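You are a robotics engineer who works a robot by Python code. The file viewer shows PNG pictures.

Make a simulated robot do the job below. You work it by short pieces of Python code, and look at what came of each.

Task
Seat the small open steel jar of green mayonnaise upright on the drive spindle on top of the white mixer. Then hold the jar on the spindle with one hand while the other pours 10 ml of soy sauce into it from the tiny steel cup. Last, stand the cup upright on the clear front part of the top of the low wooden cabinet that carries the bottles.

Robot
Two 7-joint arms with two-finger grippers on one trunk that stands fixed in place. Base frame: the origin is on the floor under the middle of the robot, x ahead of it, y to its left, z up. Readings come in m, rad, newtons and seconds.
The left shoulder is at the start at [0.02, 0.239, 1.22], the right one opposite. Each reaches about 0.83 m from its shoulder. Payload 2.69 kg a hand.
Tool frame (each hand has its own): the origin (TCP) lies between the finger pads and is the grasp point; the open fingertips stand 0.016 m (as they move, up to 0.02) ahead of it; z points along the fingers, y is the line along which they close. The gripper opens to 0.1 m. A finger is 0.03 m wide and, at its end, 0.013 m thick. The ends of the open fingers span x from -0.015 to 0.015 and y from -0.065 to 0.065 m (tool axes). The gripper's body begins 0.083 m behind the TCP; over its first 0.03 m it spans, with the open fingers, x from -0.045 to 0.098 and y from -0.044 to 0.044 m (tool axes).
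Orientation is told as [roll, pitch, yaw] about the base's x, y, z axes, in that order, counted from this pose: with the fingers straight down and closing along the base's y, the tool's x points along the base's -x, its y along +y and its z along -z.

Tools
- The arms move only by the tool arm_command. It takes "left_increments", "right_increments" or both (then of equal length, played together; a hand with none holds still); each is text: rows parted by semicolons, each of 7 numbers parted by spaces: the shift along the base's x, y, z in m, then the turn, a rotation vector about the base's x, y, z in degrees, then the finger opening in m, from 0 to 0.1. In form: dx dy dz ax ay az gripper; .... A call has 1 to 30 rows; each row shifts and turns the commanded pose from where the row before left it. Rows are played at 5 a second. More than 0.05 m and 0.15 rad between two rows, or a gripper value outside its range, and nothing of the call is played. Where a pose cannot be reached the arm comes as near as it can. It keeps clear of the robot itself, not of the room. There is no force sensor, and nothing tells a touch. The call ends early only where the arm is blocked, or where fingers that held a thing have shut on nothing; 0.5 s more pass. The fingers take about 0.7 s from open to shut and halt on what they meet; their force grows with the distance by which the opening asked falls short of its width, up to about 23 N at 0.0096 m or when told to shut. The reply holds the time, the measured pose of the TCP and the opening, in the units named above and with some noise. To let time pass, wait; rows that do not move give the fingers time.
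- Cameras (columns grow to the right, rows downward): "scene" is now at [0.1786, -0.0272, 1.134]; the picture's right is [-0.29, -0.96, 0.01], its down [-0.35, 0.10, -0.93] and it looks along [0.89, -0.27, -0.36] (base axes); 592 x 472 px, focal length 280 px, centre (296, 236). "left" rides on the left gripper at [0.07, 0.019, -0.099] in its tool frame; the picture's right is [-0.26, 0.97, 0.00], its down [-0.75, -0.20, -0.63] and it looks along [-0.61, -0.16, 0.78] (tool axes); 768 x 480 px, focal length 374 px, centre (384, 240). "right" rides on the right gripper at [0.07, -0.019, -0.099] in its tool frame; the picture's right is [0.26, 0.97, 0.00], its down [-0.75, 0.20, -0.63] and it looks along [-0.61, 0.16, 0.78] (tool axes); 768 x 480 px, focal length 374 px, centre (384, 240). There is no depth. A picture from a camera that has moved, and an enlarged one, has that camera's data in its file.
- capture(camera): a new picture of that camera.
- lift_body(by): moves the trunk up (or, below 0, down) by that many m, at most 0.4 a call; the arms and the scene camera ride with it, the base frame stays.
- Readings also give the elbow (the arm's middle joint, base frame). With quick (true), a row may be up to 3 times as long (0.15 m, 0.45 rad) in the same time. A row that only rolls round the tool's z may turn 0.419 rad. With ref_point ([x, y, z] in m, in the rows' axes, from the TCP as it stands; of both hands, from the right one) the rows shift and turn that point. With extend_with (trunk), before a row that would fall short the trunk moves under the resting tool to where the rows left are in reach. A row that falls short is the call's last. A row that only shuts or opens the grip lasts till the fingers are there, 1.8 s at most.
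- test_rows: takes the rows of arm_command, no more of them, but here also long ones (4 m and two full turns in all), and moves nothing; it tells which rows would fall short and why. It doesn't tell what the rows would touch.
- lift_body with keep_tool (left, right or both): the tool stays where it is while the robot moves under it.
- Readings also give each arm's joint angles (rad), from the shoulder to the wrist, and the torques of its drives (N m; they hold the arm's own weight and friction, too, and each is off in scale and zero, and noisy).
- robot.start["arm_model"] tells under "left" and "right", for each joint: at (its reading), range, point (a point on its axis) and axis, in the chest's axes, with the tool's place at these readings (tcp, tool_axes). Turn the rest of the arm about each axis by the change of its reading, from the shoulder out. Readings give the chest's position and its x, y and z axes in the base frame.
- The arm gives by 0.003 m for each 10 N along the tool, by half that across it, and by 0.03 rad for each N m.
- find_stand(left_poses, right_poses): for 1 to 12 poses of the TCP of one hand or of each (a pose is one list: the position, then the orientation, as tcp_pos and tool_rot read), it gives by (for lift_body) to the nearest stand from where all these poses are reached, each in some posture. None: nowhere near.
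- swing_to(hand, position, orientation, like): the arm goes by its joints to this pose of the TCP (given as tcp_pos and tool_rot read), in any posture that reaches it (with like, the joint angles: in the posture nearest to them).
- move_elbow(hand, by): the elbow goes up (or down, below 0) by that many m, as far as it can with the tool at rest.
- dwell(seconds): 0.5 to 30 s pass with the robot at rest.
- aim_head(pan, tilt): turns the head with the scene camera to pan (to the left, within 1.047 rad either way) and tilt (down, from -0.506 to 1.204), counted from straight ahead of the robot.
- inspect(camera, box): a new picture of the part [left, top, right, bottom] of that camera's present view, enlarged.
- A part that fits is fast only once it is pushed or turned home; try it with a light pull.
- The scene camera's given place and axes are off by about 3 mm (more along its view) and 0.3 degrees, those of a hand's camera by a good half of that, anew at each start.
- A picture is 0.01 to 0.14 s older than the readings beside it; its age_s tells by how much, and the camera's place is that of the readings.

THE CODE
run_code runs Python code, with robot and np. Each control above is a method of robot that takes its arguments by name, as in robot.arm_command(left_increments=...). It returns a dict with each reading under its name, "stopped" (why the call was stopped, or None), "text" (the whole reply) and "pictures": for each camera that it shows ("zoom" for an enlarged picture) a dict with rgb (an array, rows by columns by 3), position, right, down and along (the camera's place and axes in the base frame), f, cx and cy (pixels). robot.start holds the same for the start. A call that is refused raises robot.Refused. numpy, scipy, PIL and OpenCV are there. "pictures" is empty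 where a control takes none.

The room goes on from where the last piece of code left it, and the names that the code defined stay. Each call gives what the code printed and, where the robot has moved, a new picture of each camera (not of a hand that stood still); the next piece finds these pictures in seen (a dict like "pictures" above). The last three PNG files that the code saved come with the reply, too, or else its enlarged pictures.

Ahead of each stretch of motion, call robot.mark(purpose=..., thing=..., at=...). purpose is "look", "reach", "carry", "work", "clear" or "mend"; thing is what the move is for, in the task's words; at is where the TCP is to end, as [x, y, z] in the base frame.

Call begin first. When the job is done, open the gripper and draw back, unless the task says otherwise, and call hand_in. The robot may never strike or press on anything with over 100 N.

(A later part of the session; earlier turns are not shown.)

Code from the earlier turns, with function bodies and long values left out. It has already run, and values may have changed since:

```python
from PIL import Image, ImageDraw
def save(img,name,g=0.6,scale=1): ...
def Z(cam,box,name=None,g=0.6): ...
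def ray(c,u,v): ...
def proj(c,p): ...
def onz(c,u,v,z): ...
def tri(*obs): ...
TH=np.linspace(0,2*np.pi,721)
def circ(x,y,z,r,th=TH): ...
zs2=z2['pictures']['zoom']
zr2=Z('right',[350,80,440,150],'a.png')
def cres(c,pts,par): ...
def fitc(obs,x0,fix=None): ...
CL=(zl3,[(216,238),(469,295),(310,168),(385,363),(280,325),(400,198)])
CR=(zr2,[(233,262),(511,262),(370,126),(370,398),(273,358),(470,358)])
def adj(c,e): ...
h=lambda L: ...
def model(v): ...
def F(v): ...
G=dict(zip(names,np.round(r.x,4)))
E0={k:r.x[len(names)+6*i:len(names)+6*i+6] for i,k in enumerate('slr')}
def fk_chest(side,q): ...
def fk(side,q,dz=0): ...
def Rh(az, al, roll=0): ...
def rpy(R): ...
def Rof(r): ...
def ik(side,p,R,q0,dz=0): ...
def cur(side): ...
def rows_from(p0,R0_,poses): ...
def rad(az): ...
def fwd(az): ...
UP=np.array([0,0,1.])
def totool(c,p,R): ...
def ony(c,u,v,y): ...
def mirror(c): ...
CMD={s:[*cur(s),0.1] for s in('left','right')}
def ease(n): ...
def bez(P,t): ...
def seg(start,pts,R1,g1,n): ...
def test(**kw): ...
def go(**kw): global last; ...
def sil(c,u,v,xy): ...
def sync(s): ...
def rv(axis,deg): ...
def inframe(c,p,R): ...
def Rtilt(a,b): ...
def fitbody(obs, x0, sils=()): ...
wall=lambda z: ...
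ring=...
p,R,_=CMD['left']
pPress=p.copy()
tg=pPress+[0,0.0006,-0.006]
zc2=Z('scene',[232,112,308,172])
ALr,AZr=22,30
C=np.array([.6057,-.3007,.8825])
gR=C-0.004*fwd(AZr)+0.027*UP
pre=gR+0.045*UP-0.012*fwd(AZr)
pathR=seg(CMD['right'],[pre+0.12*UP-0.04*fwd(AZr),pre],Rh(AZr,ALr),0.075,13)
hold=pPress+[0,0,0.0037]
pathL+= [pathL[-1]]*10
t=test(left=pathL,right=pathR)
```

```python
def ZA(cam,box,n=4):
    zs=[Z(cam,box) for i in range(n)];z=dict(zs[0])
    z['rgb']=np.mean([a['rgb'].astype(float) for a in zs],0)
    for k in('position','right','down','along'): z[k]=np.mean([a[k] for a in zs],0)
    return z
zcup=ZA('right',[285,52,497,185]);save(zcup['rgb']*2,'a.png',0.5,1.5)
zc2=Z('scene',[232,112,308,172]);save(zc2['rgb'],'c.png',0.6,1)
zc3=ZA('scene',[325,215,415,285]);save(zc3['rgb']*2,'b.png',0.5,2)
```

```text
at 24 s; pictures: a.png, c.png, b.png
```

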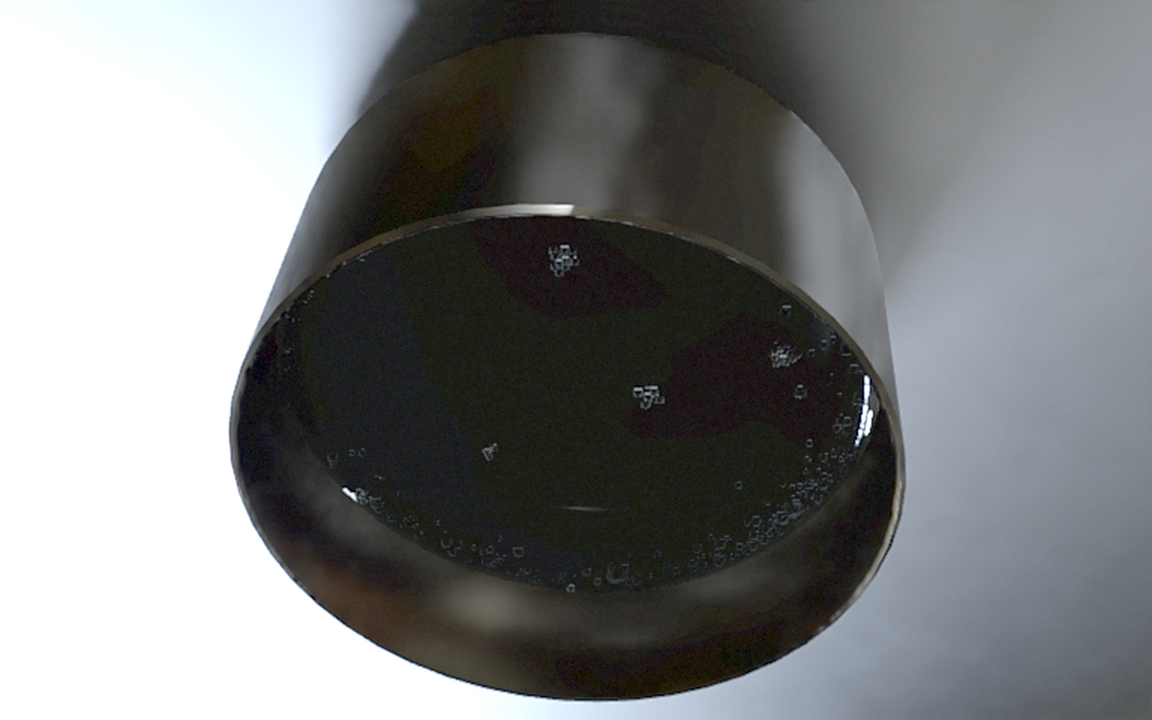

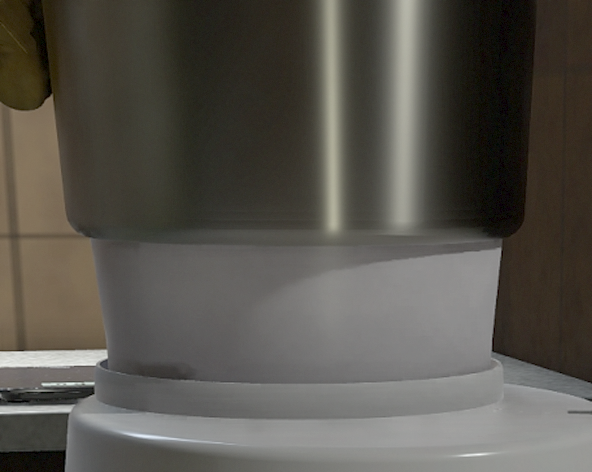

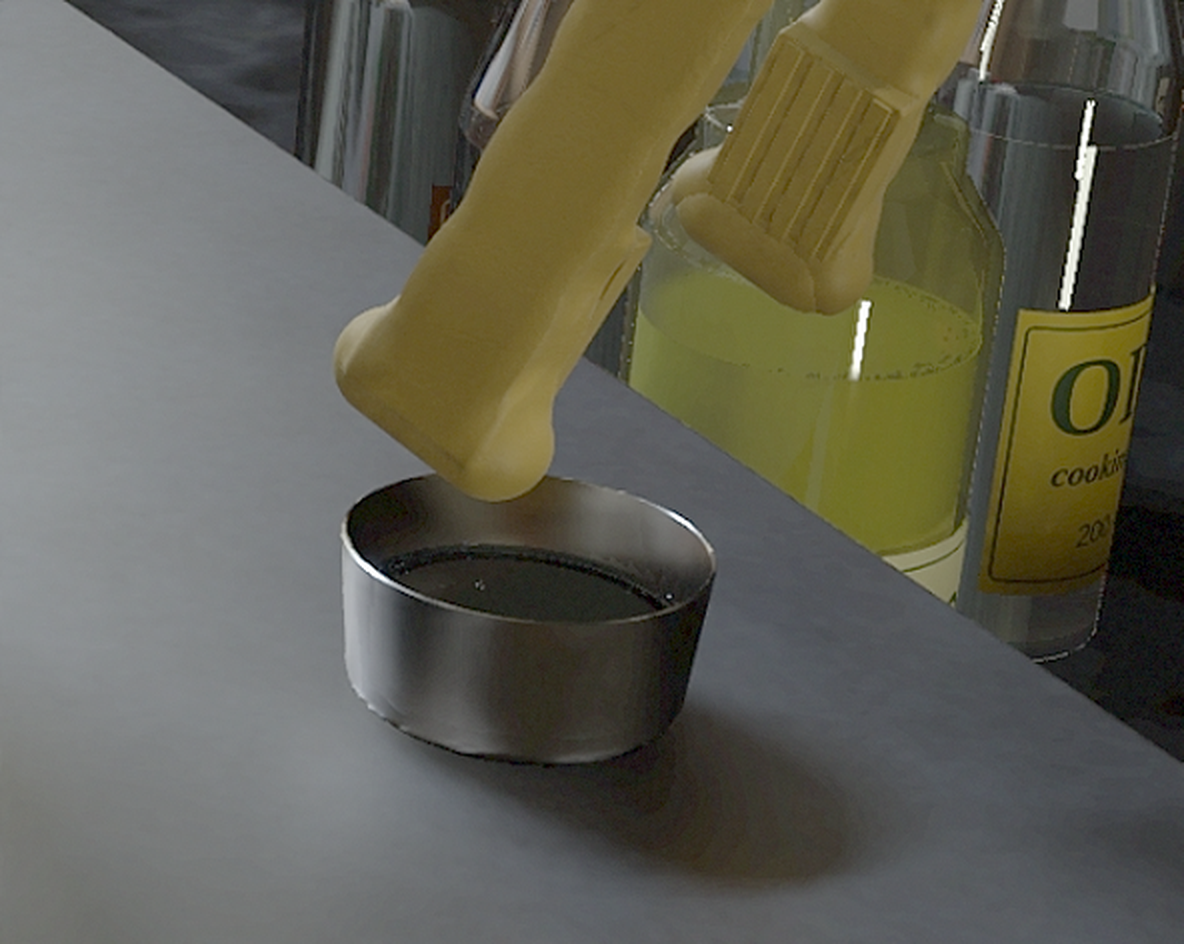

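```python
k=lambda L,s=1.5:[(a/s,b/s) for a,b in L]
CR2=(zcup,k([(229,430),(906,480),(540,203),(600,701),(400,228),(700,233),(300,586),(850,608),(430,668),(750,673),(300,287),(830,312)]))
cf=fitc([CR2],[.605,-.3,.906,.0262],{3:.0262});print(cf);cc=cf[0]
print(fitc([CR2,CR,CL],[.605,-.3,.906,.0262]))
fx={0:cc[0],1:cc[1]}
print('inner rim',fitc([(zcup,k([(540,215),(400,238),(700,244),(237,430),(897,480)]))],cc,{**fx,2:cc[2]}))
print('foot',fitc([(zcup,k([(575,32),(450,56),(700,57),(360,118),(800,118),(850,182)]))],[*cc[:2],.883,.024],fx))
print('liq',fitc([(zcup,k([(600,594),(500,580),(400,538),(345,496),(700,579),(790,529),(850,472),(877,415),(280,360)]))],[*cc[:2],.895,.0245],fx))
for uv in k([(262,315),(320,180),(290,247),(873,235),(890,345),(882,290)]): print(sil(zcup,*uv,cc[:2]))
s3=adj(zc3,E0['s'])
c2=fitc([(s3,h([(341,531),(717,565),(580,624),(420,601),(650,500),(400,479),(680,607)]))],cc,{3:.0262});print(c2);c2=c2[0]
for uv in h([(342,560),(345,670),(712,600),(684,700)]): print(sil(s3,*uv,c2[:2]))
print('foot',fitc([(s3,h([(370,710),(450,749),(550,765),(620,755),(665,730)]))],[*c2[:2],.883,.024],{0:c2[0],1:c2[1]}))
print('liq',fitc([(s3,h([(400,552),(480,543),(570,555),(650,583)]))],[*c2[:2],.895,.0245],{0:c2[0],1:c2[1],3:.0246}))
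print('bubbles',tri((zcup,563/1.5,260/1.5),(zr2,335,190)),tri((zcup,648/1.5,396/1.5),(zr2,401,233)))
```

```text
(array([ 0.6042, -0.3036,  0.9064,  0.0262]), array([ 0.1, -0. ,  0.1,  0. , -0. , -0. , -0. ,  0.1, -0.1,  0. , -0.1, -0. ]))
(array([ 0.6061, -0.3022,  0.9044,  0.0265]), array([ 0.1,  0.4,  0.6, -0.1,  0.4,  0.5, -0.2,  0.2, -0.3,  0. ,  0.2,  0.6, -0.6,  0.4, -0.1, -0.3, -0.7,  0.3, -0.3,  0.5, -1.7,  1. , -0.5, -1.4]))
inner rim (array([ 0.6042, -0.3036,  0.9064,  0.0255]), array([-0.1, -0. , -0.1,  0.2,  0.1]))
foot (array([ 0.6042, -0.3036,  0.8843,  0.0236]), array([ 0.1,  0.1, -0.1,  0. , -0. , -0. ]))
liq (array([ 0.6042, -0.3036,  0.8957,  0.024 ]), array([ 0.1,  0. ,  0.1,  0.2, -0. , -0.5, -0.1,  0.2,  0. ]))
(np.float64(0.0255), np.float64(0.8978))
(np.float64(0.0234), np.float64(0.8806))
(np.float64(0.0246), np.float64(0.8894))
(np.float64(0.0233), np.float64(0.8785))
(np.float64(0.0248), np.float64(0.892))
(np.float64(0.0241), np.float64(0.8854))
(array([ 0.6004, -0.297 ,  0.9102,  0.0262]), array([-0.1,  0. , -0.2,  0.4,  0.1, -0. , -0.1]))
(np.float64(0.0255), np.float64(0.9048))
(np.float64(0.0238), np.float64(0.8872))
(np.float64(0.0261), np.float64(0.9055))
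(np.float64(0.024), np.float64(0.8892))
foot (array([ 0.6004, -0.297 ,  0.887 ,  0.0227]), array([ 0.1, -0.1,  0.1, -0.1, -0. ]))
liq (array([ 0.6004, -0.297 ,  0.8987,  0.0246]), array([ 0.2,  0.1, -0.2, -0. ]))
bubbles (array([ 0.5981, -0.3113,  0.892 ]), [array([ 2. , -0.4]), array([-1.1,  0.9])]) (array([ 0.603 , -0.2966,  0.8915]), [array([ 1.7, -0.5]), array([-1. ,  0.9])])
at 24 s; pictures: none, as the robot has not moved
```

```python
C=np.array([.605,-.3018,.8825])
gR=C-0.0035*fwd(AZr)+0.0262*UP
sync('right')
path=seg(CMD['right'],[gR+0.015*UP,gR],Rh(AZr,ALr),0.066,6)
robot.mark(purpose='reach',thing='tiny steel cup of soy sauce',at=gR.tolist())
r11=go(right=path+[(gR,Rh(AZr,ALr),0.054),(gR,Rh(AZr,ALr),0.040)])
pR11=cur('right')
BOX=[240,110,530,291]
zcup1=ZA('right',BOX);save(zcup1['rgb']*2,'a.png',0.5,1.5)
zc3=ZA('scene',[325,215,415,285],2);save(zc3['rgb']*2,'b.png',0.5,2)
```

```text
time_s: 26.2
left_tcp_pos: [0.6896, -0.09, 1.1565]
left_tool_rot: [-0.23, -0.776, -0.221]
left_opening: 0.0041
left_joint angles: [2.007, -0.101, 0.958, 0.892, -1.127, -0.621, 0.646]
left_joint torques: [14.31, 2.0, 3.69, -3.64, 0.19, 0.34, -0.02]
left_elbow: [0.3141, 0.1813, 1.3404]
right_tcp_pos: [0.6, -0.3044, 0.9083]
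right_tool_rot: [0.001, -0.379, 0.528]
right_opening: 0.0505
right_joint angles: [2.004, 0.41, 0.208, 1.368, -0.182, -0.36, -0.709]
right_joint torques: [16.65, -0.85, 4.18, -5.23, 0.18, 0.57, 0.01]
right_elbow: [0.3029, -0.3601, 1.3177]
right joints allow a turn about the tool's z of: [4.538, -2.793]
trunk travel left (down, up): [-0.446, 0.244]
chest position: [0.0205, -0.0011, 1.2183]
chest axes: [[0.9998, 0.0, -0.0173], [0.0, 1.0, 0.0], [0.0173, 0.0, 0.9998]]
head pan, tilt: [-0.295, 0.353]
right err mm [-1.9689 -0.85   -0.4   ] deg [-0.097   0.2731  0.2735]
stopped None
at 27 s; pictures: scene, right, a.png, b.png
```

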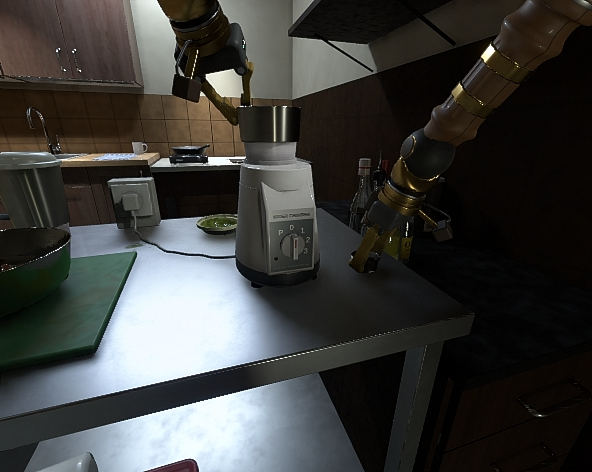

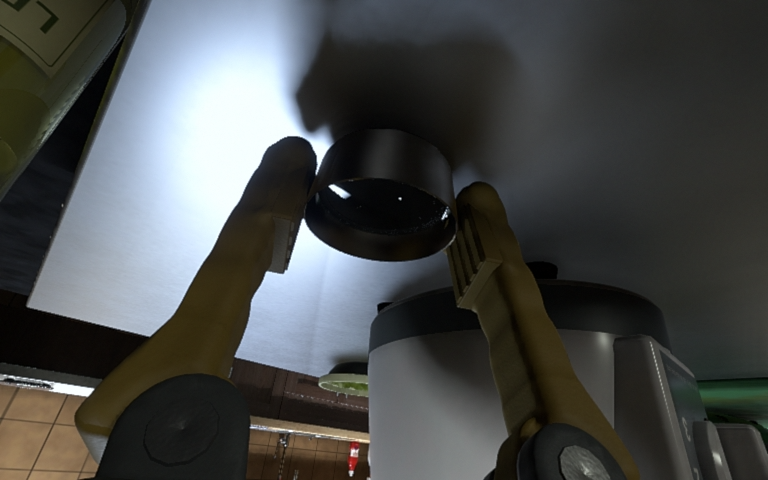

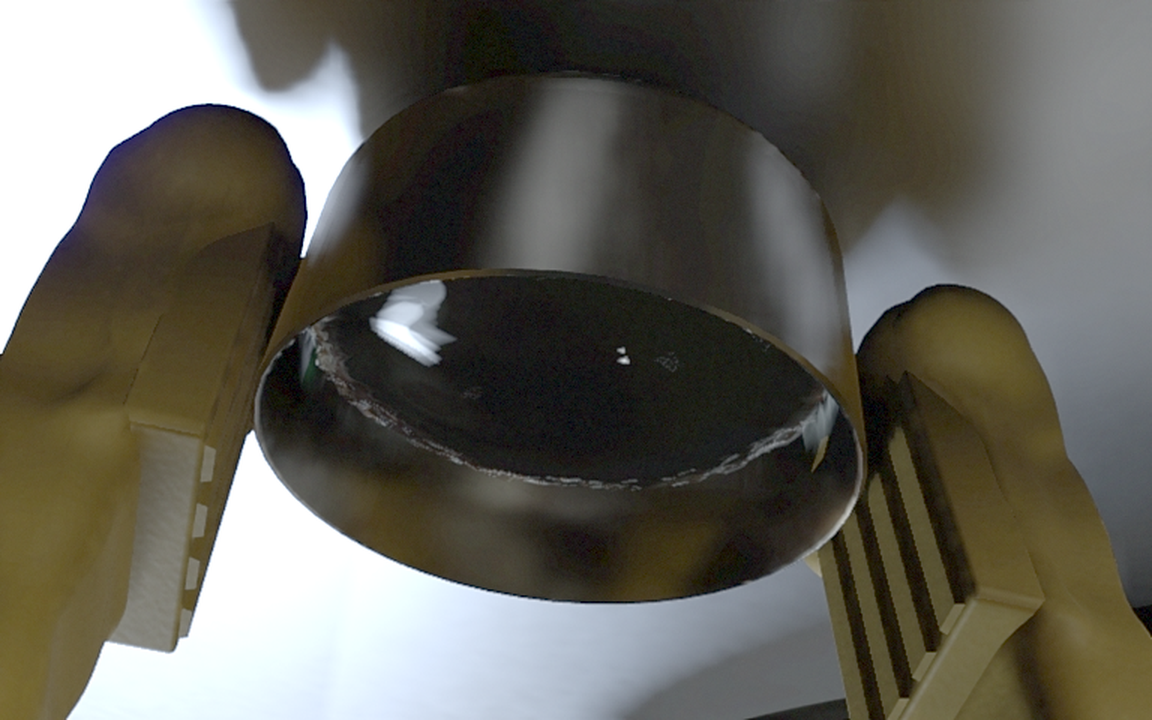

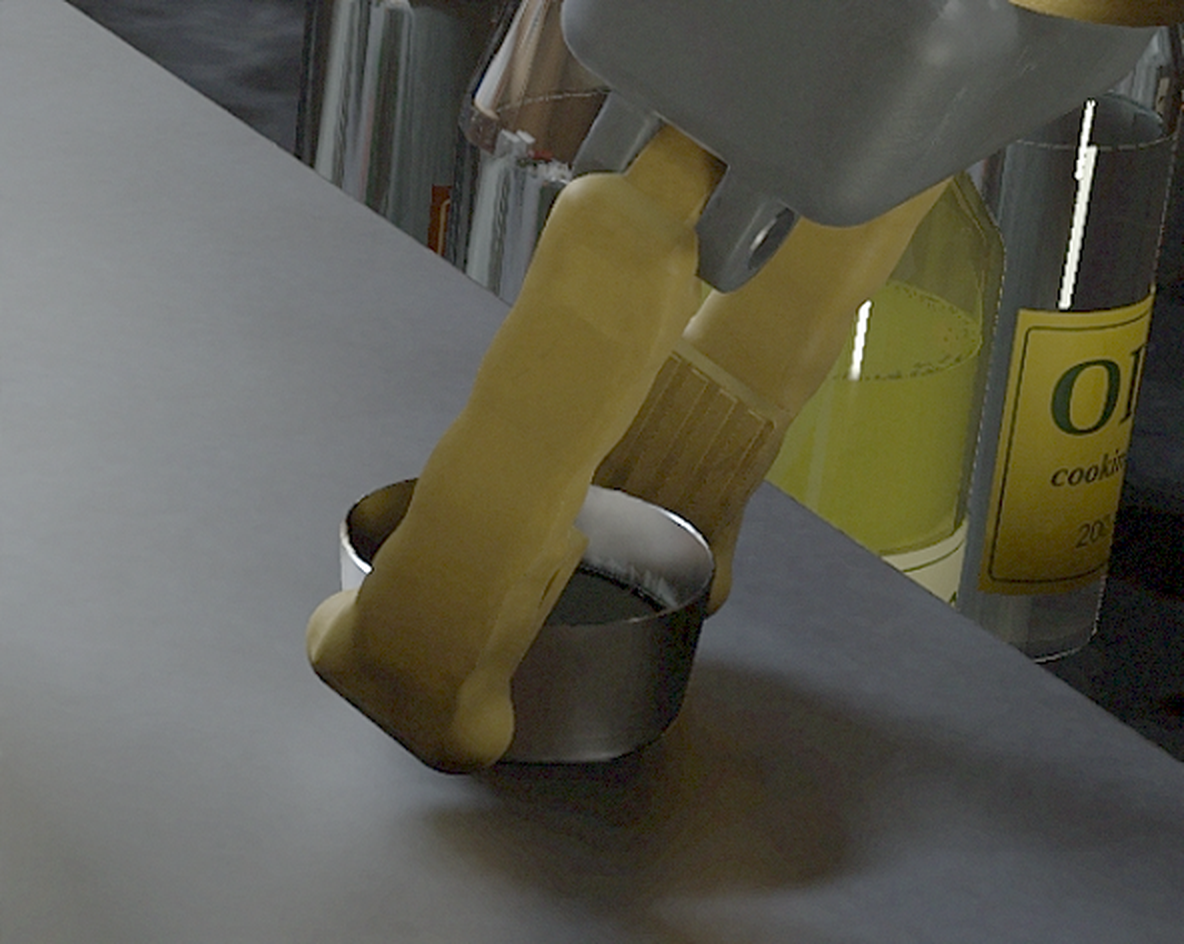

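```python
CH_=0.0228;CRr=0.0263
cw=lambda z:0.0263+0.1*(z-CH_)
oc=[(zcup1,k([(254,415),(867,470),(510,268),(610,603),(380,285),(680,293),(780,343),(320,517),(450,582),(760,579),(830,537)]),CH_,CRr),(zcup1,k([(550,74),(450,88),(680,94),(780,152),(380,127)]),.0008,.0237)]
pc,Rc=fitbody(oc,[*C,0,0])
relc=pR11[1].T@(pc-pR11[0]);relR=pR11[1].T@Rc;print(relc,pR11[1].T@(pc+Rc[:,2]*CH_-pR11[0]))
# volume model
def cupgrid(rtop=0.0256,H=0.0221,tap=0.1,n=120):
    xs=(np.arange(n)+.5)/n*2*rtop-rtop;zs=-(np.arange(80)+.5)/80*H
    X,Y,Zz=np.meshgrid(xs,xs,zs,indexing='ij');rr=rtop+tap*Zz
    hb=Zz+H;f=0.0015;rr=rr-np.where(hb<f,f-np.sqrt(np.clip(f*f-(f-hb)**2,0,1)),0)
    m=np.hypot(X,Y)<rr
    return X[m],Zz[m],(2*rtop/n)**2*H/80*1e6
GX,GZ,dV=cupgrid()
def Vtilt(th,head=0):
    t=np.radians(th);return dV*np.sum(GZ*np.cos(t)-(GX-0.0256)*np.sin(t)<head)
def Vlev(d): return dV*np.sum(GZ<-d)
print([(d,round(Vlev(d/1000),1)) for d in(11,12,13,14,16,17,18,19)])
print([(th,round(Vtilt(th),1),round(Vtilt(th,.001),1),round(Vtilt(th,.002),1)) for th in range(20,66,5)])
def handpts(p,R,g,side):
    L=[]
    for s in(1,-1):
        for t in np.linspace(0,1,9):
            L.append([0,s*((g/2+0.007)*(1-t)+(0.045+g*0.12)*t),0.012*(1-t)-0.062*t,0.012+0.003*t])
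        for x in(-.009,.009): L.append([x,s*(g/2+.0065),.013,.007])
        for x in(-.012,.012):
          for z in(-.098,-.125): L.append([x,s*.034,z,.024])
    L+= [[0,0,-.11,.04],[0,0,-.16,.042],[0,0,-.205,.045],[.078,.021*side,-.11,.031]]
    L=np.array(L);return L[:,:3]@R.T+p,L[:,3]
def cuppts(p,R):
    q=np.r_[circ(0,0,CH_,CRr,TH[::20]),circ(0,0,0,.0235,TH[::20])]
    return (q@relR.T+relc)@R.T+p
JC=np.array([.6768,-.1375,1.1605])
def djar(P):
    r=np.hypot(P[:,0]-JC[0],P[:,1]-JC[1])
    d1=np.where(P[:,2]>JC[2],np.hypot(r-.052,P[:,2]-JC[2]),np.abs(r-.052))-.0015
    r2=np.hypot(P[:,0]-.663,P[:,1]+.14)-(0.068+0.13*np.clip(1.076-P[:,2],0,1))
    d2=np.where(P[:,2]>1.076,np.hypot(np.clip(r2,0,9),P[:,2]-1.076),r2)
    return np.minimum(d1,d2)
def clear(p,R,g=.05):
    A,ra_=handpts(p,R,g,-1);B,rb_=handpts(*cur('left'),.004,1);Cp=cuppts(p,R)
    hh=(np.linalg.norm(A[:,None]-B,axis=2)-ra_[:,None]-rb_).min()
    ch=(np.linalg.norm(Cp[:,None]-B,axis=2)-rb_).min()
    return np.round(np.array([hh,ch,(djar(A)-ra_).min(),djar(Cp).min()])*1000)
def pourpose(az,th,lip):
    # cup frame: yawed from grasp, tipped toward the wrist by th
    Rcup=rv(rad(az),-th)@rv(UP,az-AZr)
    R=Rcup@relR.T
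    lip_t=relc+relR@(-CRr*fwd(AZr)+CH_*UP)
    return np.array(lip)-R@lip_t,R
for az in(60,70):
  for off,side,hz in((-.02,0,.02),(-.02,-.008,.02),(-.025,-.008,.015)):
    print(az,off,side,hz,[clear(*pourpose(az,th,JC+off*fwd(az)+side*rad(az)+hz*UP)) for th in(10,25,55)])
```

```text
[ 0.6054 -0.3018  0.8825] [0.4285 0.303 ] [-0.2  0.1 -0.  -0.  -0.   0.1 -0.2 -0.   0.2  0.  -0.1  0.   0.2  0.1 -0.1 -0. ]
[ 0.004  -0.0005  0.0262] [-0.0045 -0.0007  0.005 ]
[(11, np.float64(19.8)), (12, np.float64(18.3)), (13, np.float64(16.2)), (14, np.float64(14.2)), (16, np.float64(10.7)), (17, np.float64(8.7)), (18, np.float64(7.2)), (19, np.float64(5.2))]
[(20, np.float64(23.4), np.float64(25.5), np.float64(27.4)), (25, np.float64(18.7), np.float64(20.7), np.float64(22.8)), (30, np.float64(14.4), np.float64(16.2), np.float64(18.1)), (35, np.float64(11.1), np.float64(12.6), np.float64(14.3)), (40, np.float64(8.5), np.float64(9.9), np.float64(11.3)), (45, np.float64(6.5), np.float64(7.7), np.float64(8.9)), (50, np.float64(4.9), np.float64(6.0), np.float64(7.0)), (55, np.float64(3.7), np.float64(4.6), np.float64(5.5)), (60, np.float64(2.6), np.float64(3.4), np.float64(4.2)), (65, np.float64(1.8), np.float64(2.5), np.float64(3.2))]
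60 -0.02 0 0.02 [array([-15., -10.,  11.,  18.]), array([-15.,  -8.,  16.,  24.]), array([-13.,  -3.,  25.,  34.])]
60 -0.02 -0.008 0.02 [array([-12.,  -6.,   7.,  15.]), array([-12.,  -4.,  12.,  19.]), array([-8.,  3., 21., 28.])]
60 -0.025 -0.008 0.015 [array([-7., -2.,  4., 18.]), array([-8., -2.,  8., 18.]), array([-4.,  4., 17., 26.])]
70 -0.02 0 0.02 [array([-11., -10.,  11.,  18.]), array([-13., -10.,  16.,  24.]), array([-8., -3., 25., 34.])]
70 -0.02 -0.008 0.02 [array([-10.,  -7.,   7.,  15.]), array([-9., -5., 12., 19.]), array([-4.,  3., 21., 28.])]
70 -0.025 -0.008 0.015 [array([-3., -3.,  4., 18.]), array([-5., -4.,  8., 18.]), array([-0.,  4., 17., 26.])]
at 27 s; pictures: none, as the robot has not moved
```

```python
def overlay(z,name,sets,sc=2,gain=1.5):
    a=(255*(np.clip(z['rgb']*gain/255,0,1)**0.5)).astype(np.uint8)
    im=Image.fromarray(a).resize((int(a.shape[1]*sc),int(a.shape[0]*sc)),Image.LANCZOS);d=ImageDraw.Draw(im)
    for P,r in sets:
        uv=proj(z,P)*sc;dep=(P-z['position'])@z['along']
        for (u,v),rr,dd in zip(uv,np.broadcast_to(r,len(P)),dep):
            if dd<=0.01: continue
            q=max(rr/dd*z['f']*sc,0.6);d.ellipse([u-q,v-q,u+q,v+q],outline=(255,0,0))
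    im.save(name)
z=adj(Z('scene',[160,10,330,160]),E0['s']);overlay(z,'a.png',[handpts(*cur('left'),.004,1)])
z=adj(Z('scene',[320,130,480,285]),E0['s']);overlay(z,'b.png',[handpts(*cur('right'),.05,-1)])
res=[]
for az in(40,50,60,70,75,80,90):
  best=[]
  for off in np.arange(-.036,.011,.003):
    for side in np.arange(-.036,.001,.004):
      lip=off*fwd(az)+side*rad(az);marg=(0.051-np.linalg.norm(lip-0.005*fwd(az)))*1000
      if marg<10: continue
      cl=np.min([clear(*pourpose(az,th,JC+lip+hz*UP)) for th,hz in((20,.02),(30,.015),(50,.008))],0)
      best.append((min(cl.min(),marg-5),round(off,3),round(side,3),round(marg),cl))
  best.sort(key=lambda x:-x[0]);print(az,best[:2])
```

```text
40 [(np.float64(3.0), np.float64(-0.024), np.float64(-0.028), 11, array([ 4., 19.,  6.,  3.])), (np.float64(3.0), np.float64(-0.021), np.float64(-0.028), 13, array([ 3., 18.,  6.,  3.]))]
50 [(np.float64(3.0), np.float64(-0.024), np.float64(-0.028), 11, array([ 4., 16.,  6.,  3.])), (np.float64(3.0), np.float64(-0.021), np.float64(-0.028), 13, array([ 3., 15.,  6.,  3.]))]
60 [(np.float64(4.0), np.float64(-0.03), np.float64(-0.02), 11, array([ 4., 11.,  4.,  9.])), (np.float64(3.0), np.float64(-0.027), np.float64(-0.024), 11, array([ 3., 11.,  5.,  6.]))]
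70 [(np.float64(5.0), np.float64(-0.027), np.float64(-0.024), 11, array([5., 9., 5., 6.])), (np.float64(4.0), np.float64(-0.03), np.float64(-0.02), 11, array([5., 9., 4., 9.]))]
75 [(np.float64(5.0), np.float64(-0.027), np.float64(-0.024), 11, array([5., 8., 5., 6.])), (np.float64(4.0), np.float64(-0.033), np.float64(-0.012), 11, array([ 5.,  4.,  6., 15.]))]
80 [(np.float64(5.0), np.float64(-0.027), np.float64(-0.024), 11, array([6., 6., 5., 6.])), (np.float64(4.0), np.float64(-0.033), np.float64(-0.012), 11, array([ 6.,  4.,  6., 15.]))]
90 [(np.float64(4.0), np.float64(-0.03), np.float64(-0.02), 11, array([8., 4., 4., 9.])), (np.float64(4.0), np.float64(-0.027), np.float64(-0.024), 11, array([7., 4., 5., 6.]))]
at 27 s; pictures: a.png, b.png
```

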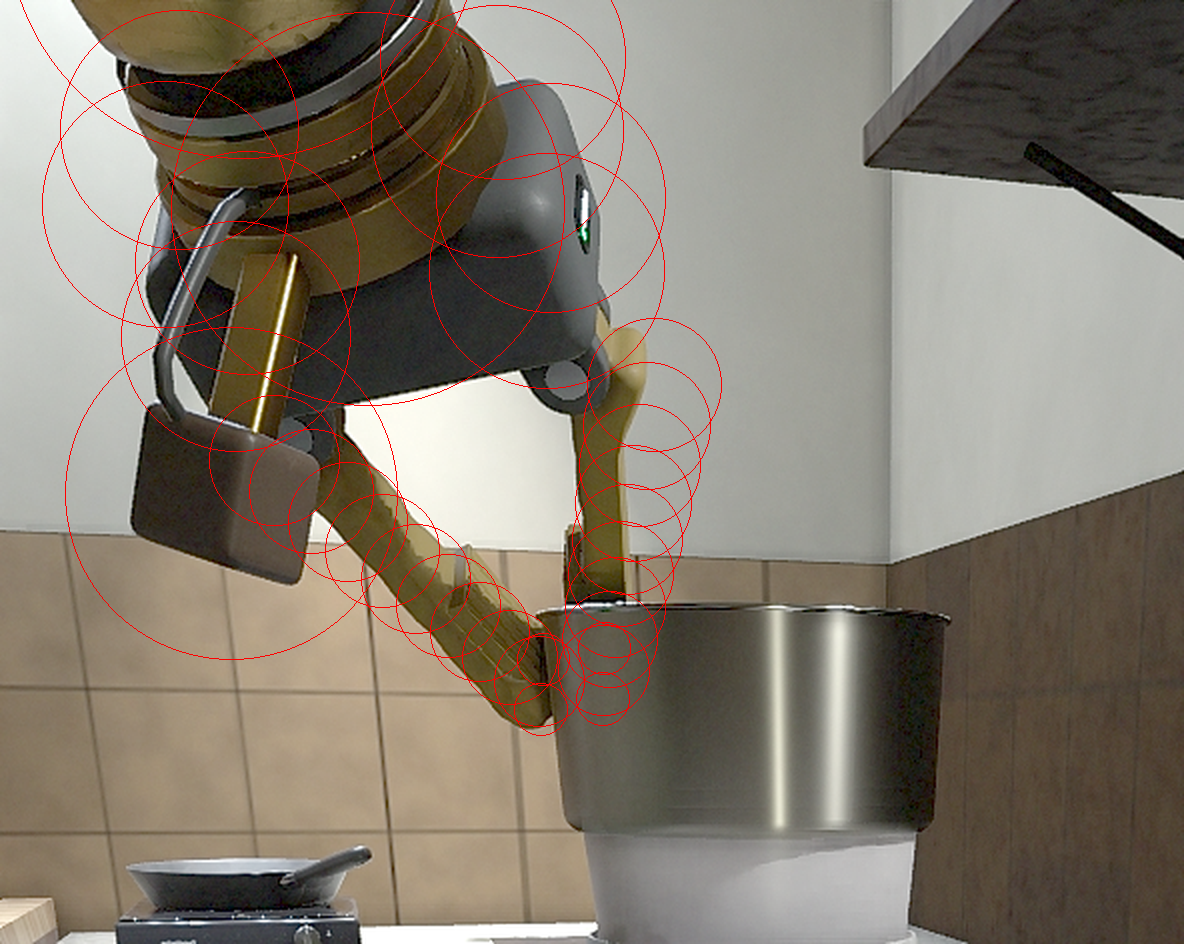

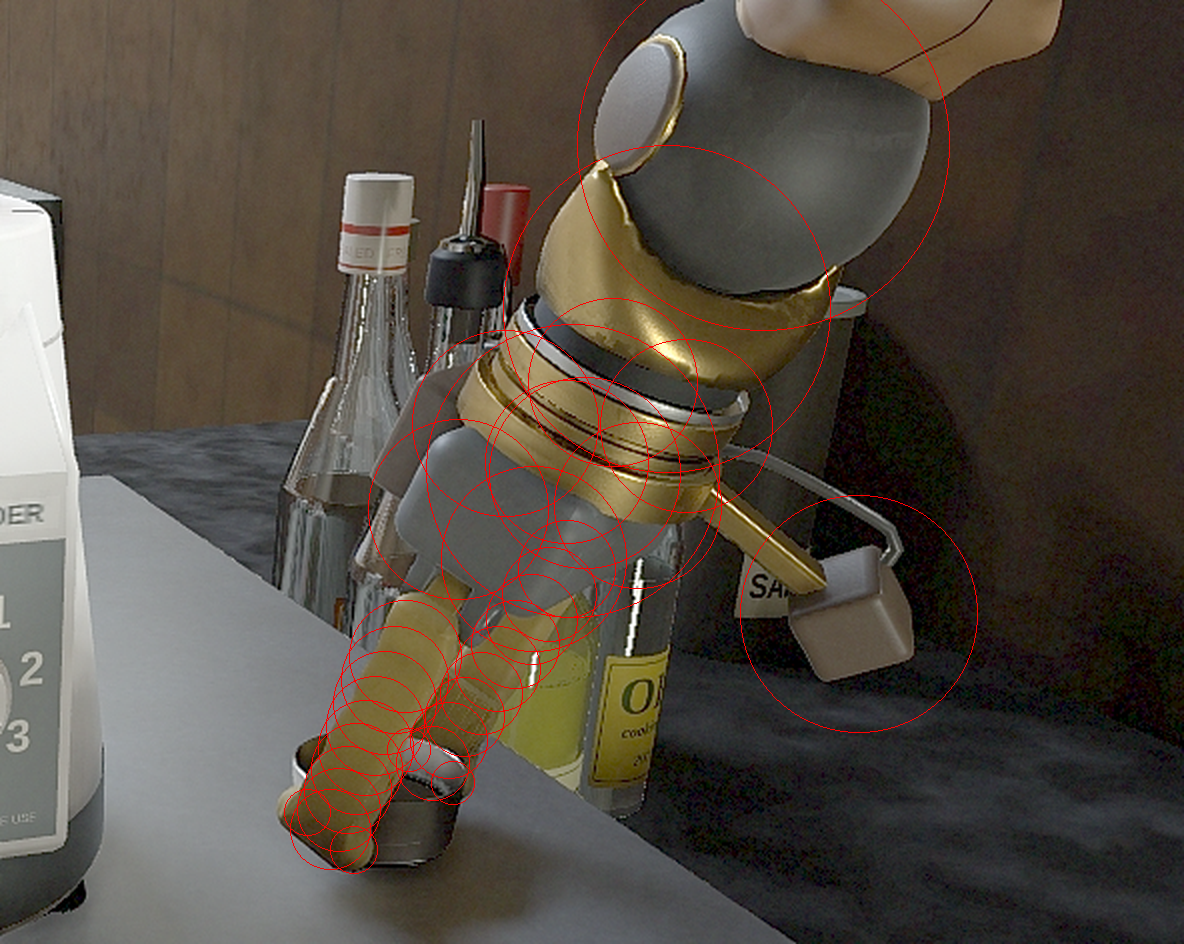

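```python
def handpts(p,R,g,side):
    L=[]
    for s in(1,-1):
        for x in(-.007,.007):
            for t in np.linspace(0,1,11):
                L.append([x,s*((g/2+0.007)*(1-t)+(0.035+g*0.12)*t),0.012*(1-t)-0.055*t,0.007])
            L.append([x,s*(0.039+g*.12),-.061,.007])
        for x in(-.009,.009): L.append([x,s*(g/2+.0065),.013,.007])
        for x in(-.013,0,.013):
          for z in(-.092,-.105,-.12): L.append([x,s*.034,z,.012])
    L+= [[-.03,0,-.11,.025],[0,0,-.13,.04],[0,0,-.16,.04],[0,0,-.205,.043],[.076,.021*side,-.108,.023]]
    L=np.array(L);return L[:,:3]@R.T+p,L[:,3]
z=adj(Z('scene',[160,10,330,160]),E0['s']);overlay(z,'a.png',[handpts(*cur('left'),.004,1)])
overlay(robot.capture(camera='right')['pictures']['right'],'b.png',[handpts(*cur('right'),.05,-1)],1.3)
def hz(th): return np.interp(th,[0,20,30,50],[.036,.026,.021,.013])
for az in(50,60,70):
  best=[]
  for off in np.arange(-.036,.011,.003):
    for side in np.arange(-.028,.001,.004):
      lip=off*fwd(az)+side*rad(az);marg=(0.051-np.linalg.norm(lip-0.005*fwd(az)))*1000
      if marg<10: continue
      cl=np.min([clear(*pourpose(az,th,JC+lip+hz(th)*UP)) for th in(15,30,50)],0)
      best.append((round(min(cl.min(),marg-10),1),round(off,3),round(side,3),round(marg),cl))
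  best.sort(key=lambda x:-x[0]);print(az,*best[:3],sep='\n')
  _,off,side,_,_=best[0];lip=JC+off*fwd(az)+side*rad(az)
  poses=[(CMD['right'][0]+.25*UP,Rh(40,ALr),.04),(*pourpose(az,0,lip-.03*fwd(az)+hz(0)*UP),.04)]+[(*pourpose(az,th,lip+hz(th)*UP),.04) for th in(15,30,45,60)]
  print(test(right=poses))
```

```text
50
(np.float64(7.8), np.float64(-0.018), np.float64(-0.024), 18, array([ 8., 15., 10., 10.]))
(np.float64(7.0), np.float64(-0.015), np.float64(-0.024), 20, array([ 7., 14., 10.,  9.]))
(np.float64(7.0), np.float64(-0.012), np.float64(-0.028), 18, array([10., 16., 11.,  7.]))
right hand would fall short: row 2 (row 2: the arm is stretched; short by 0.004 m and 0.0 rad; another posture of the arm reaches the last pose; with extend_with the robot looks for a place from which the rows are in reach)
60
(np.float64(7.0), np.float64(-0.012), np.float64(-0.028), 18, array([ 7., 12., 11.,  7.]))
(np.float64(6.6), np.float64(-0.015), np.float64(-0.028), 17, array([ 8., 13., 11.,  7.]))
(np.float64(6.0), np.float64(-0.018), np.float64(-0.024), 18, array([ 6., 11., 10., 10.]))
right hand would fall short: row 2, 3 (row 2: the arm is stretched; short by 0.036 m and 0.07 rad; another posture of the arm reaches the last pose; with extend_with the robot looks for a place from which the rows are in reach)
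70
(np.float64(6.0), np.float64(-0.027), np.float64(-0.012), 17, array([ 7.,  6., 12., 19.]))
(np.float64(6.0), np.float64(-0.024), np.float64(-0.016), 18, array([ 6.,  7., 10., 16.]))
(np.float64(6.0), np.float64(-0.015), np.float64(-0.028), 17, array([ 6.,  9., 11.,  7.]))
right hand would fall short: row 2, 3 (row 2: the arm is stretched; short by 0.029 m and 0.105 rad; another posture of the arm reaches the last pose; with extend_with the robot looks for a place from which the rows are in reach)
at 27 s; pictures: scene, a.png, b.png
```

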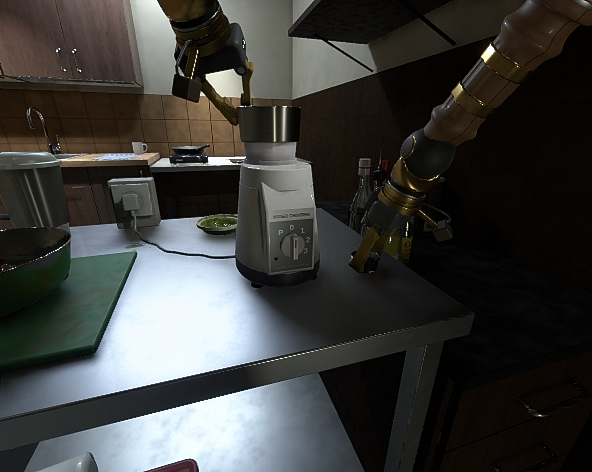

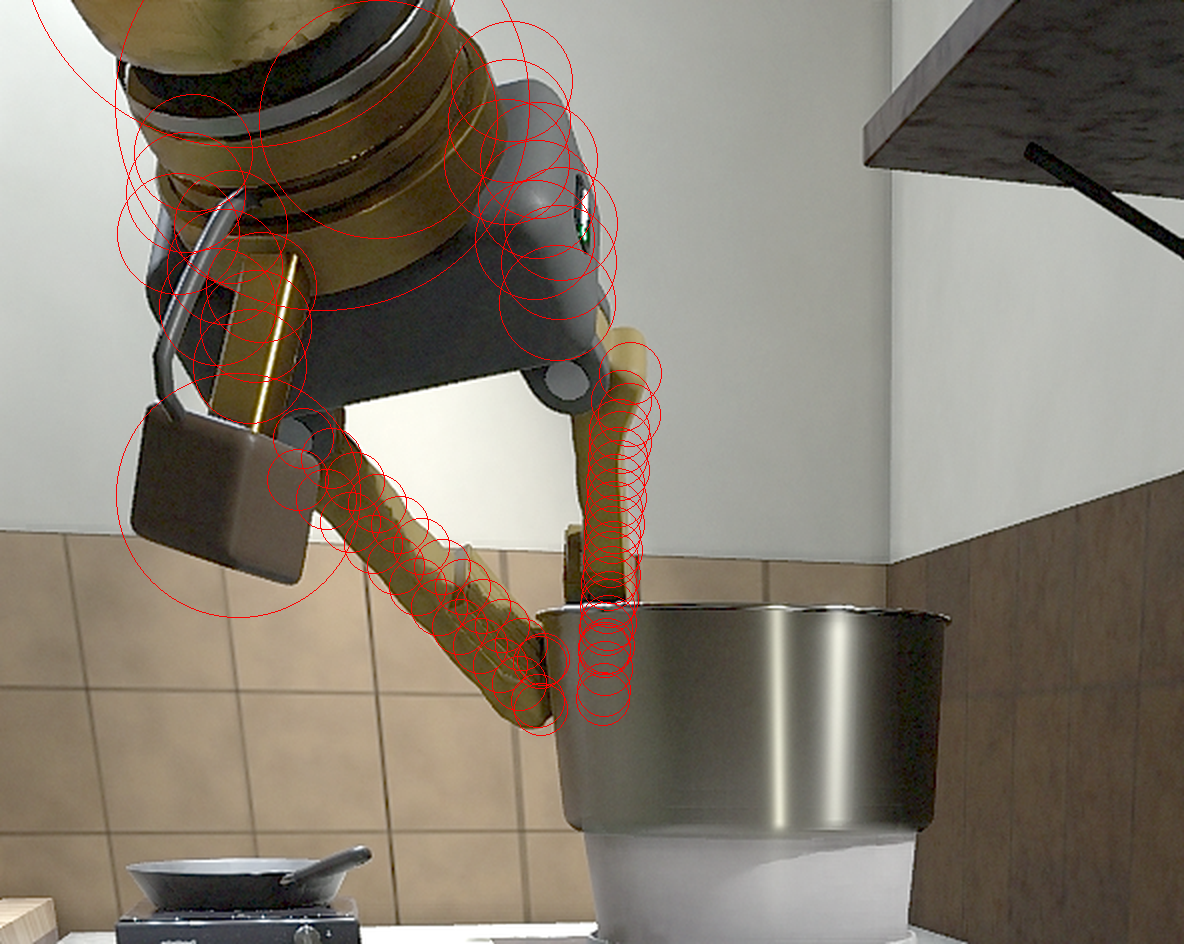

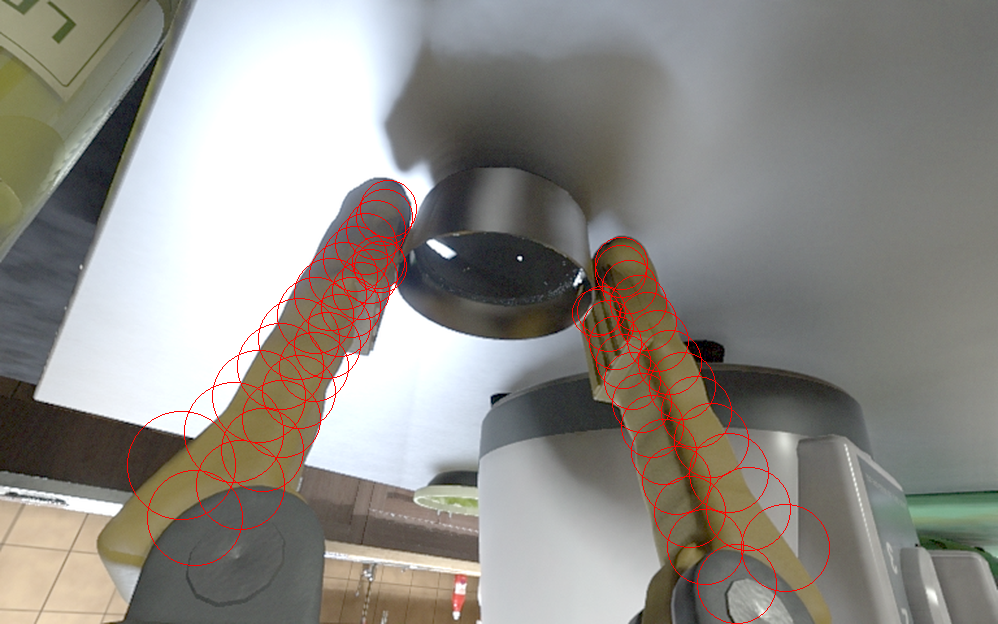

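```python
for az in(25,35,45):
  best=[]
  for off in np.arange(-.03,.011,.003):
    for side in np.arange(-.032,-.01,.002):
      lip=off*fwd(az)+side*rad(az);marg=(0.051-np.linalg.norm(lip-0.005*fwd(az)))*1000
      if marg<10: continue
      cl=np.min([clear(*pourpose(az,th,JC+lip+hz(th)*UP)) for th in(15,30,50)],0)
      best.append((round(min(cl[:2].min(),marg-10),1),round(off,3),round(side,3),round(marg),cl))
  best.sort(key=lambda x:-x[0]);print(az,*best[:3],sep='\n')
  _,off,side,_,_=best[0];lip=JC+off*fwd(az)+side*rad(az)
  poses=[(CMD['right'][0]+.25*UP,Rh(35,ALr),.04),(*pourpose(az,0,lip+hz(0)*UP),.04)]+[(*pourpose(az,th,lip+hz(th)*UP),.04) for th in(15,30,45,60)]
  print(test(right=poses))
zcup1=ZA('right',BOX);save(zcup1['rgb']*2,'a.png',0.5,1.5)
```

```text
25
(np.float64(12.0), np.float64(0.003), np.float64(-0.028), 23, array([12., 24., 13.,  4.]))
(np.float64(12.0), np.float64(0.006), np.float64(-0.028), 23, array([12., 24., 14.,  3.]))
(np.float64(12.0), np.float64(0.009), np.float64(-0.028), 23, array([12., 24., 14.,  2.]))
right hand would fall short: row 2 (row 2: the arm is stretched; short by 0.028 m and 0.017 rad; another posture of the arm reaches the last pose; with extend_with the robot looks for a place from which the rows are in reach)
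35
(np.float64(10.0), np.float64(-0.006), np.float64(-0.028), 21, array([10., 20., 12.,  6.]))
(np.float64(10.0), np.float64(-0.003), np.float64(-0.03), 20, array([11., 22., 13.,  4.]))
(np.float64(10.0), np.float64(-0.0), np.float64(-0.03), 21, array([10., 21., 13.,  3.]))
right hand would fall short: row 2 (row 2: the arm is stretched; short by 0.028 m and 0.0 rad; another posture of the arm reaches the last pose; with extend_with the robot looks for a place from which the rows are in reach)
45
(np.float64(9.0), np.float64(-0.012), np.float64(-0.026), 20, array([ 9., 16., 10.,  8.]))
(np.float64(9.0), np.float64(-0.009), np.float64(-0.028), 20, array([ 9., 17., 11.,  6.]))
(np.float64(9.0), np.float64(-0.006), np.float64(-0.03), 19, array([10., 18., 12.,  5.]))
right hand would fall short: row 2 (row 2: the arm is stretched; short by 0.033 m and 0.035 rad; another posture of the arm reaches the last pose; with extend_with the robot looks for a place from which the rows are in reach)
at 27 s; pictures: scene, a.png
```

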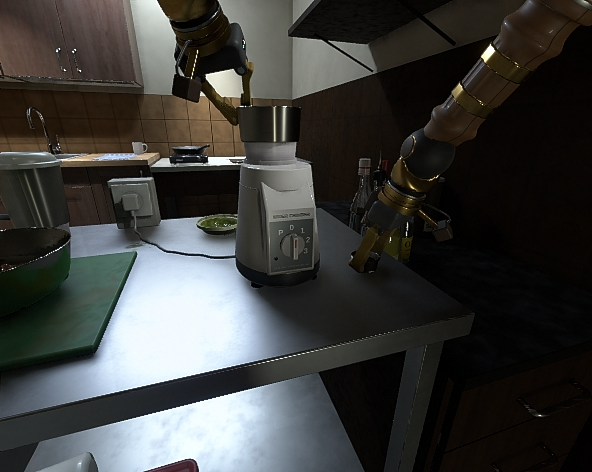

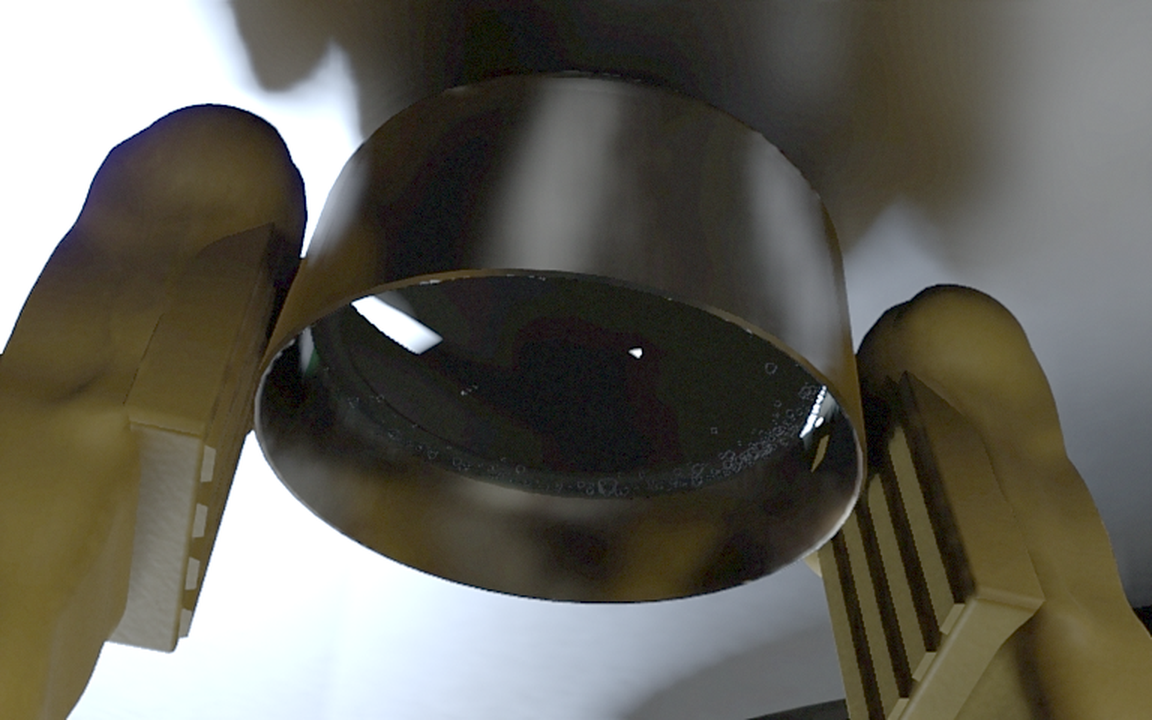

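```python
def level(c,pts,pc,Rc):
    # points of the liquid line on the far inner wall -> heights (world) relative to rim centre, and volume
    cc=inframe(c,pc+Rc[:,2]*CH_,Rc);out=[]
    for u,v in pts:
        o,d=ray(cc,u,v);r0=0.0256+0.1*o[2];k_=0.1*d[2]
        s=np.roots([d[:2]@d[:2]-k_**2,2*(o[:2]@d[:2]-r0*k_),o[:2]@o[:2]-r0**2]).real.max()
        out.append((Rc@(o+s*d))[2])
    return np.array(out)*1000
lv0=level(zcup1,k([(400,449),(480,481),(560,495),(620,498),(700,491),(770,465)]),pc,Rc);print(lv0)
AZp=45;lip=JC-0.013*fwd(AZp)-0.023*rad(AZp)
sync('right');p0=CMD['right'][0]
pe,Re=pourpose(AZp,14,lip-0.008*fwd(AZp)+(hz(14)+.003)*UP)
path=[]
for t in ease(24):
    pos=bez([p0,p0+.25*UP,p0+.33*UP+[.01,.02,0],pe+[-.065,-.06,.012],pe],t)
    th=14*np.clip((t-.62)/.38,0,1)
    R=pourpose(AZr+(AZp-AZr)*t,th,lip)[1];path.append((pos,R,.04))
    print(pos,round(th,1),clear(pos,R))
print(test(right=path+[(*pourpose(AZp,th,lip+hz(th)*UP),.04) for th in(21,30,45,60)]))
```

```text
[-11.1496 -11.2283 -11.3838 -11.285  -10.8913 -10.8509]
[ 0.6    -0.3044  0.9126] 0.0 [227. 294.  50.  56.]
[ 0.6    -0.3044  0.925 ] 0.0 [222. 285.  51.  57.]
[ 0.6001 -0.3042  0.9449] 0.0 [214. 270.  54.  60.]
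[ 0.6003 -0.3038  0.9708] 0.0 [205. 251.  57.  63.]
[ 0.6006 -0.303   1.001 ] 0.0 [195. 231.  60.  66.]
[ 0.6013 -0.3015  1.0337] 0.0 [184. 211.  63.  68.]
[ 0.6022 -0.299   1.0669] 0.0 [176. 194.  65.  70.]
[ 0.6037 -0.2954  1.0988] 0.0 [169. 180.  65.  70.]
[ 0.6057 -0.2903  1.1278] 0.0 [159. 166.  71.  70.]
[ 0.6083 -0.2836  1.1529] 0.0 [147. 153.  76.  77.]
[ 0.6117 -0.2751  1.1733] 0.0 [133. 140.  67.  68.]
[ 0.616  -0.2651  1.1888] 0.0 [120. 128.  60.  59.]
[ 0.6211 -0.2537  1.1996] 0.0 [107. 114.  53.  49.]
[ 0.6272 -0.2412  1.2063] 0.3 [ 93. 101.  46.  38.]
[ 0.6342 -0.2282  1.2095] 2.6 [79. 87. 40. 29.]
[ 0.642  -0.215   1.2103] 4.8 [65. 74. 35. 25.]
[ 0.6503 -0.2022  1.2094] 6.8 [52. 62. 27. 23.]
[ 0.6588 -0.1904  1.2077] 8.6 [40. 51. 23. 19.]
[ 0.6672 -0.1799  1.2057] 10.2 [30. 40. 24. 15.]
[ 0.675  -0.171   1.2038] 11.5 [22. 31. 20. 14.]
[ 0.6816 -0.1639  1.2023] 12.6 [15. 25. 18. 15.]
[ 0.6868 -0.1588  1.2012] 13.4 [12. 21. 17. 15.]
[ 0.69   -0.1557  1.2005] 13.8 [10. 18. 16. 15.]
[ 0.6911 -0.1547  1.2003] 14.0 [10. 18. 16. 14.]
every row is in reach
at 27 s; pictures: scene
```

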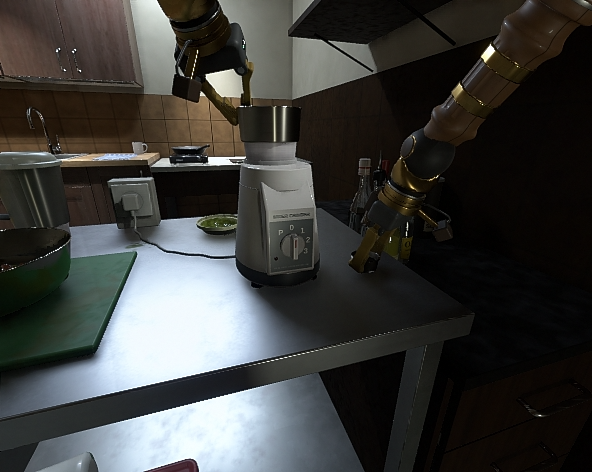

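```python
robot.mark(purpose='carry',thing='tiny steel cup of soy sauce',at=pe.tolist())
r12=go(right=path)
import time
def views():
    global zcup,zS,zL
    zS=Z('scene',[205,50,335,155]);save(zS['rgb']*1.5,'b.png',0.5,2)
    zL=Z('left',[0,190,440,465]);save(zL['rgb'][::-1,::-1]*1.5,'c.png',0.5,1.3)
    zcup=ZA('right',BOX,3);save(zcup['rgb']*2,'a.png',0.5,1.5)
views()
```

```text
time_s: 32.8
left_tcp_pos: [0.6896, -0.09, 1.1565]
left_tool_rot: [-0.231, -0.777, -0.22]
left_opening: 0.0041
left_joint angles: [2.007, -0.101, 0.956, 0.892, -1.129, -0.62, 0.648]
left_joint torques: [14.5, 1.57, 4.06, -3.92, 0.24, 0.36, -0.09]
left_elbow: [0.3141, 0.1813, 1.3404]
right_tcp_pos: [0.6921, -0.1549, 1.1986]
right_tool_rot: [-0.01, -0.628, 0.794]
right_opening: 0.0505
right_joint angles: [2.236, 0.195, 0.438, 0.913, -0.056, -0.892, -0.752]
right_joint torques: [18.7, 0.52, 4.04, -6.86, 0.36, 0.85, 0.06]
right_elbow: [0.2879, -0.2895, 1.3982]
right joints allow a turn about the tool's z of: [4.014, -2.443]
trunk travel left (down, up): [-0.446, 0.244]
chest position: [0.0204, -0.0011, 1.2183]
chest axes: [[0.9998, 0.0, -0.0173], [0.0, 1.0, 0.0], [0.0173, 0.0, 0.9998]]
head pan, tilt: [-0.295, 0.353]
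right err mm [ 0.9849 -0.1818 -1.7367] deg [ 0.1983 -0.1153  0.0066]
stopped None
at 33 s; pictures: scene, right, b.png, c.png, a.png
```

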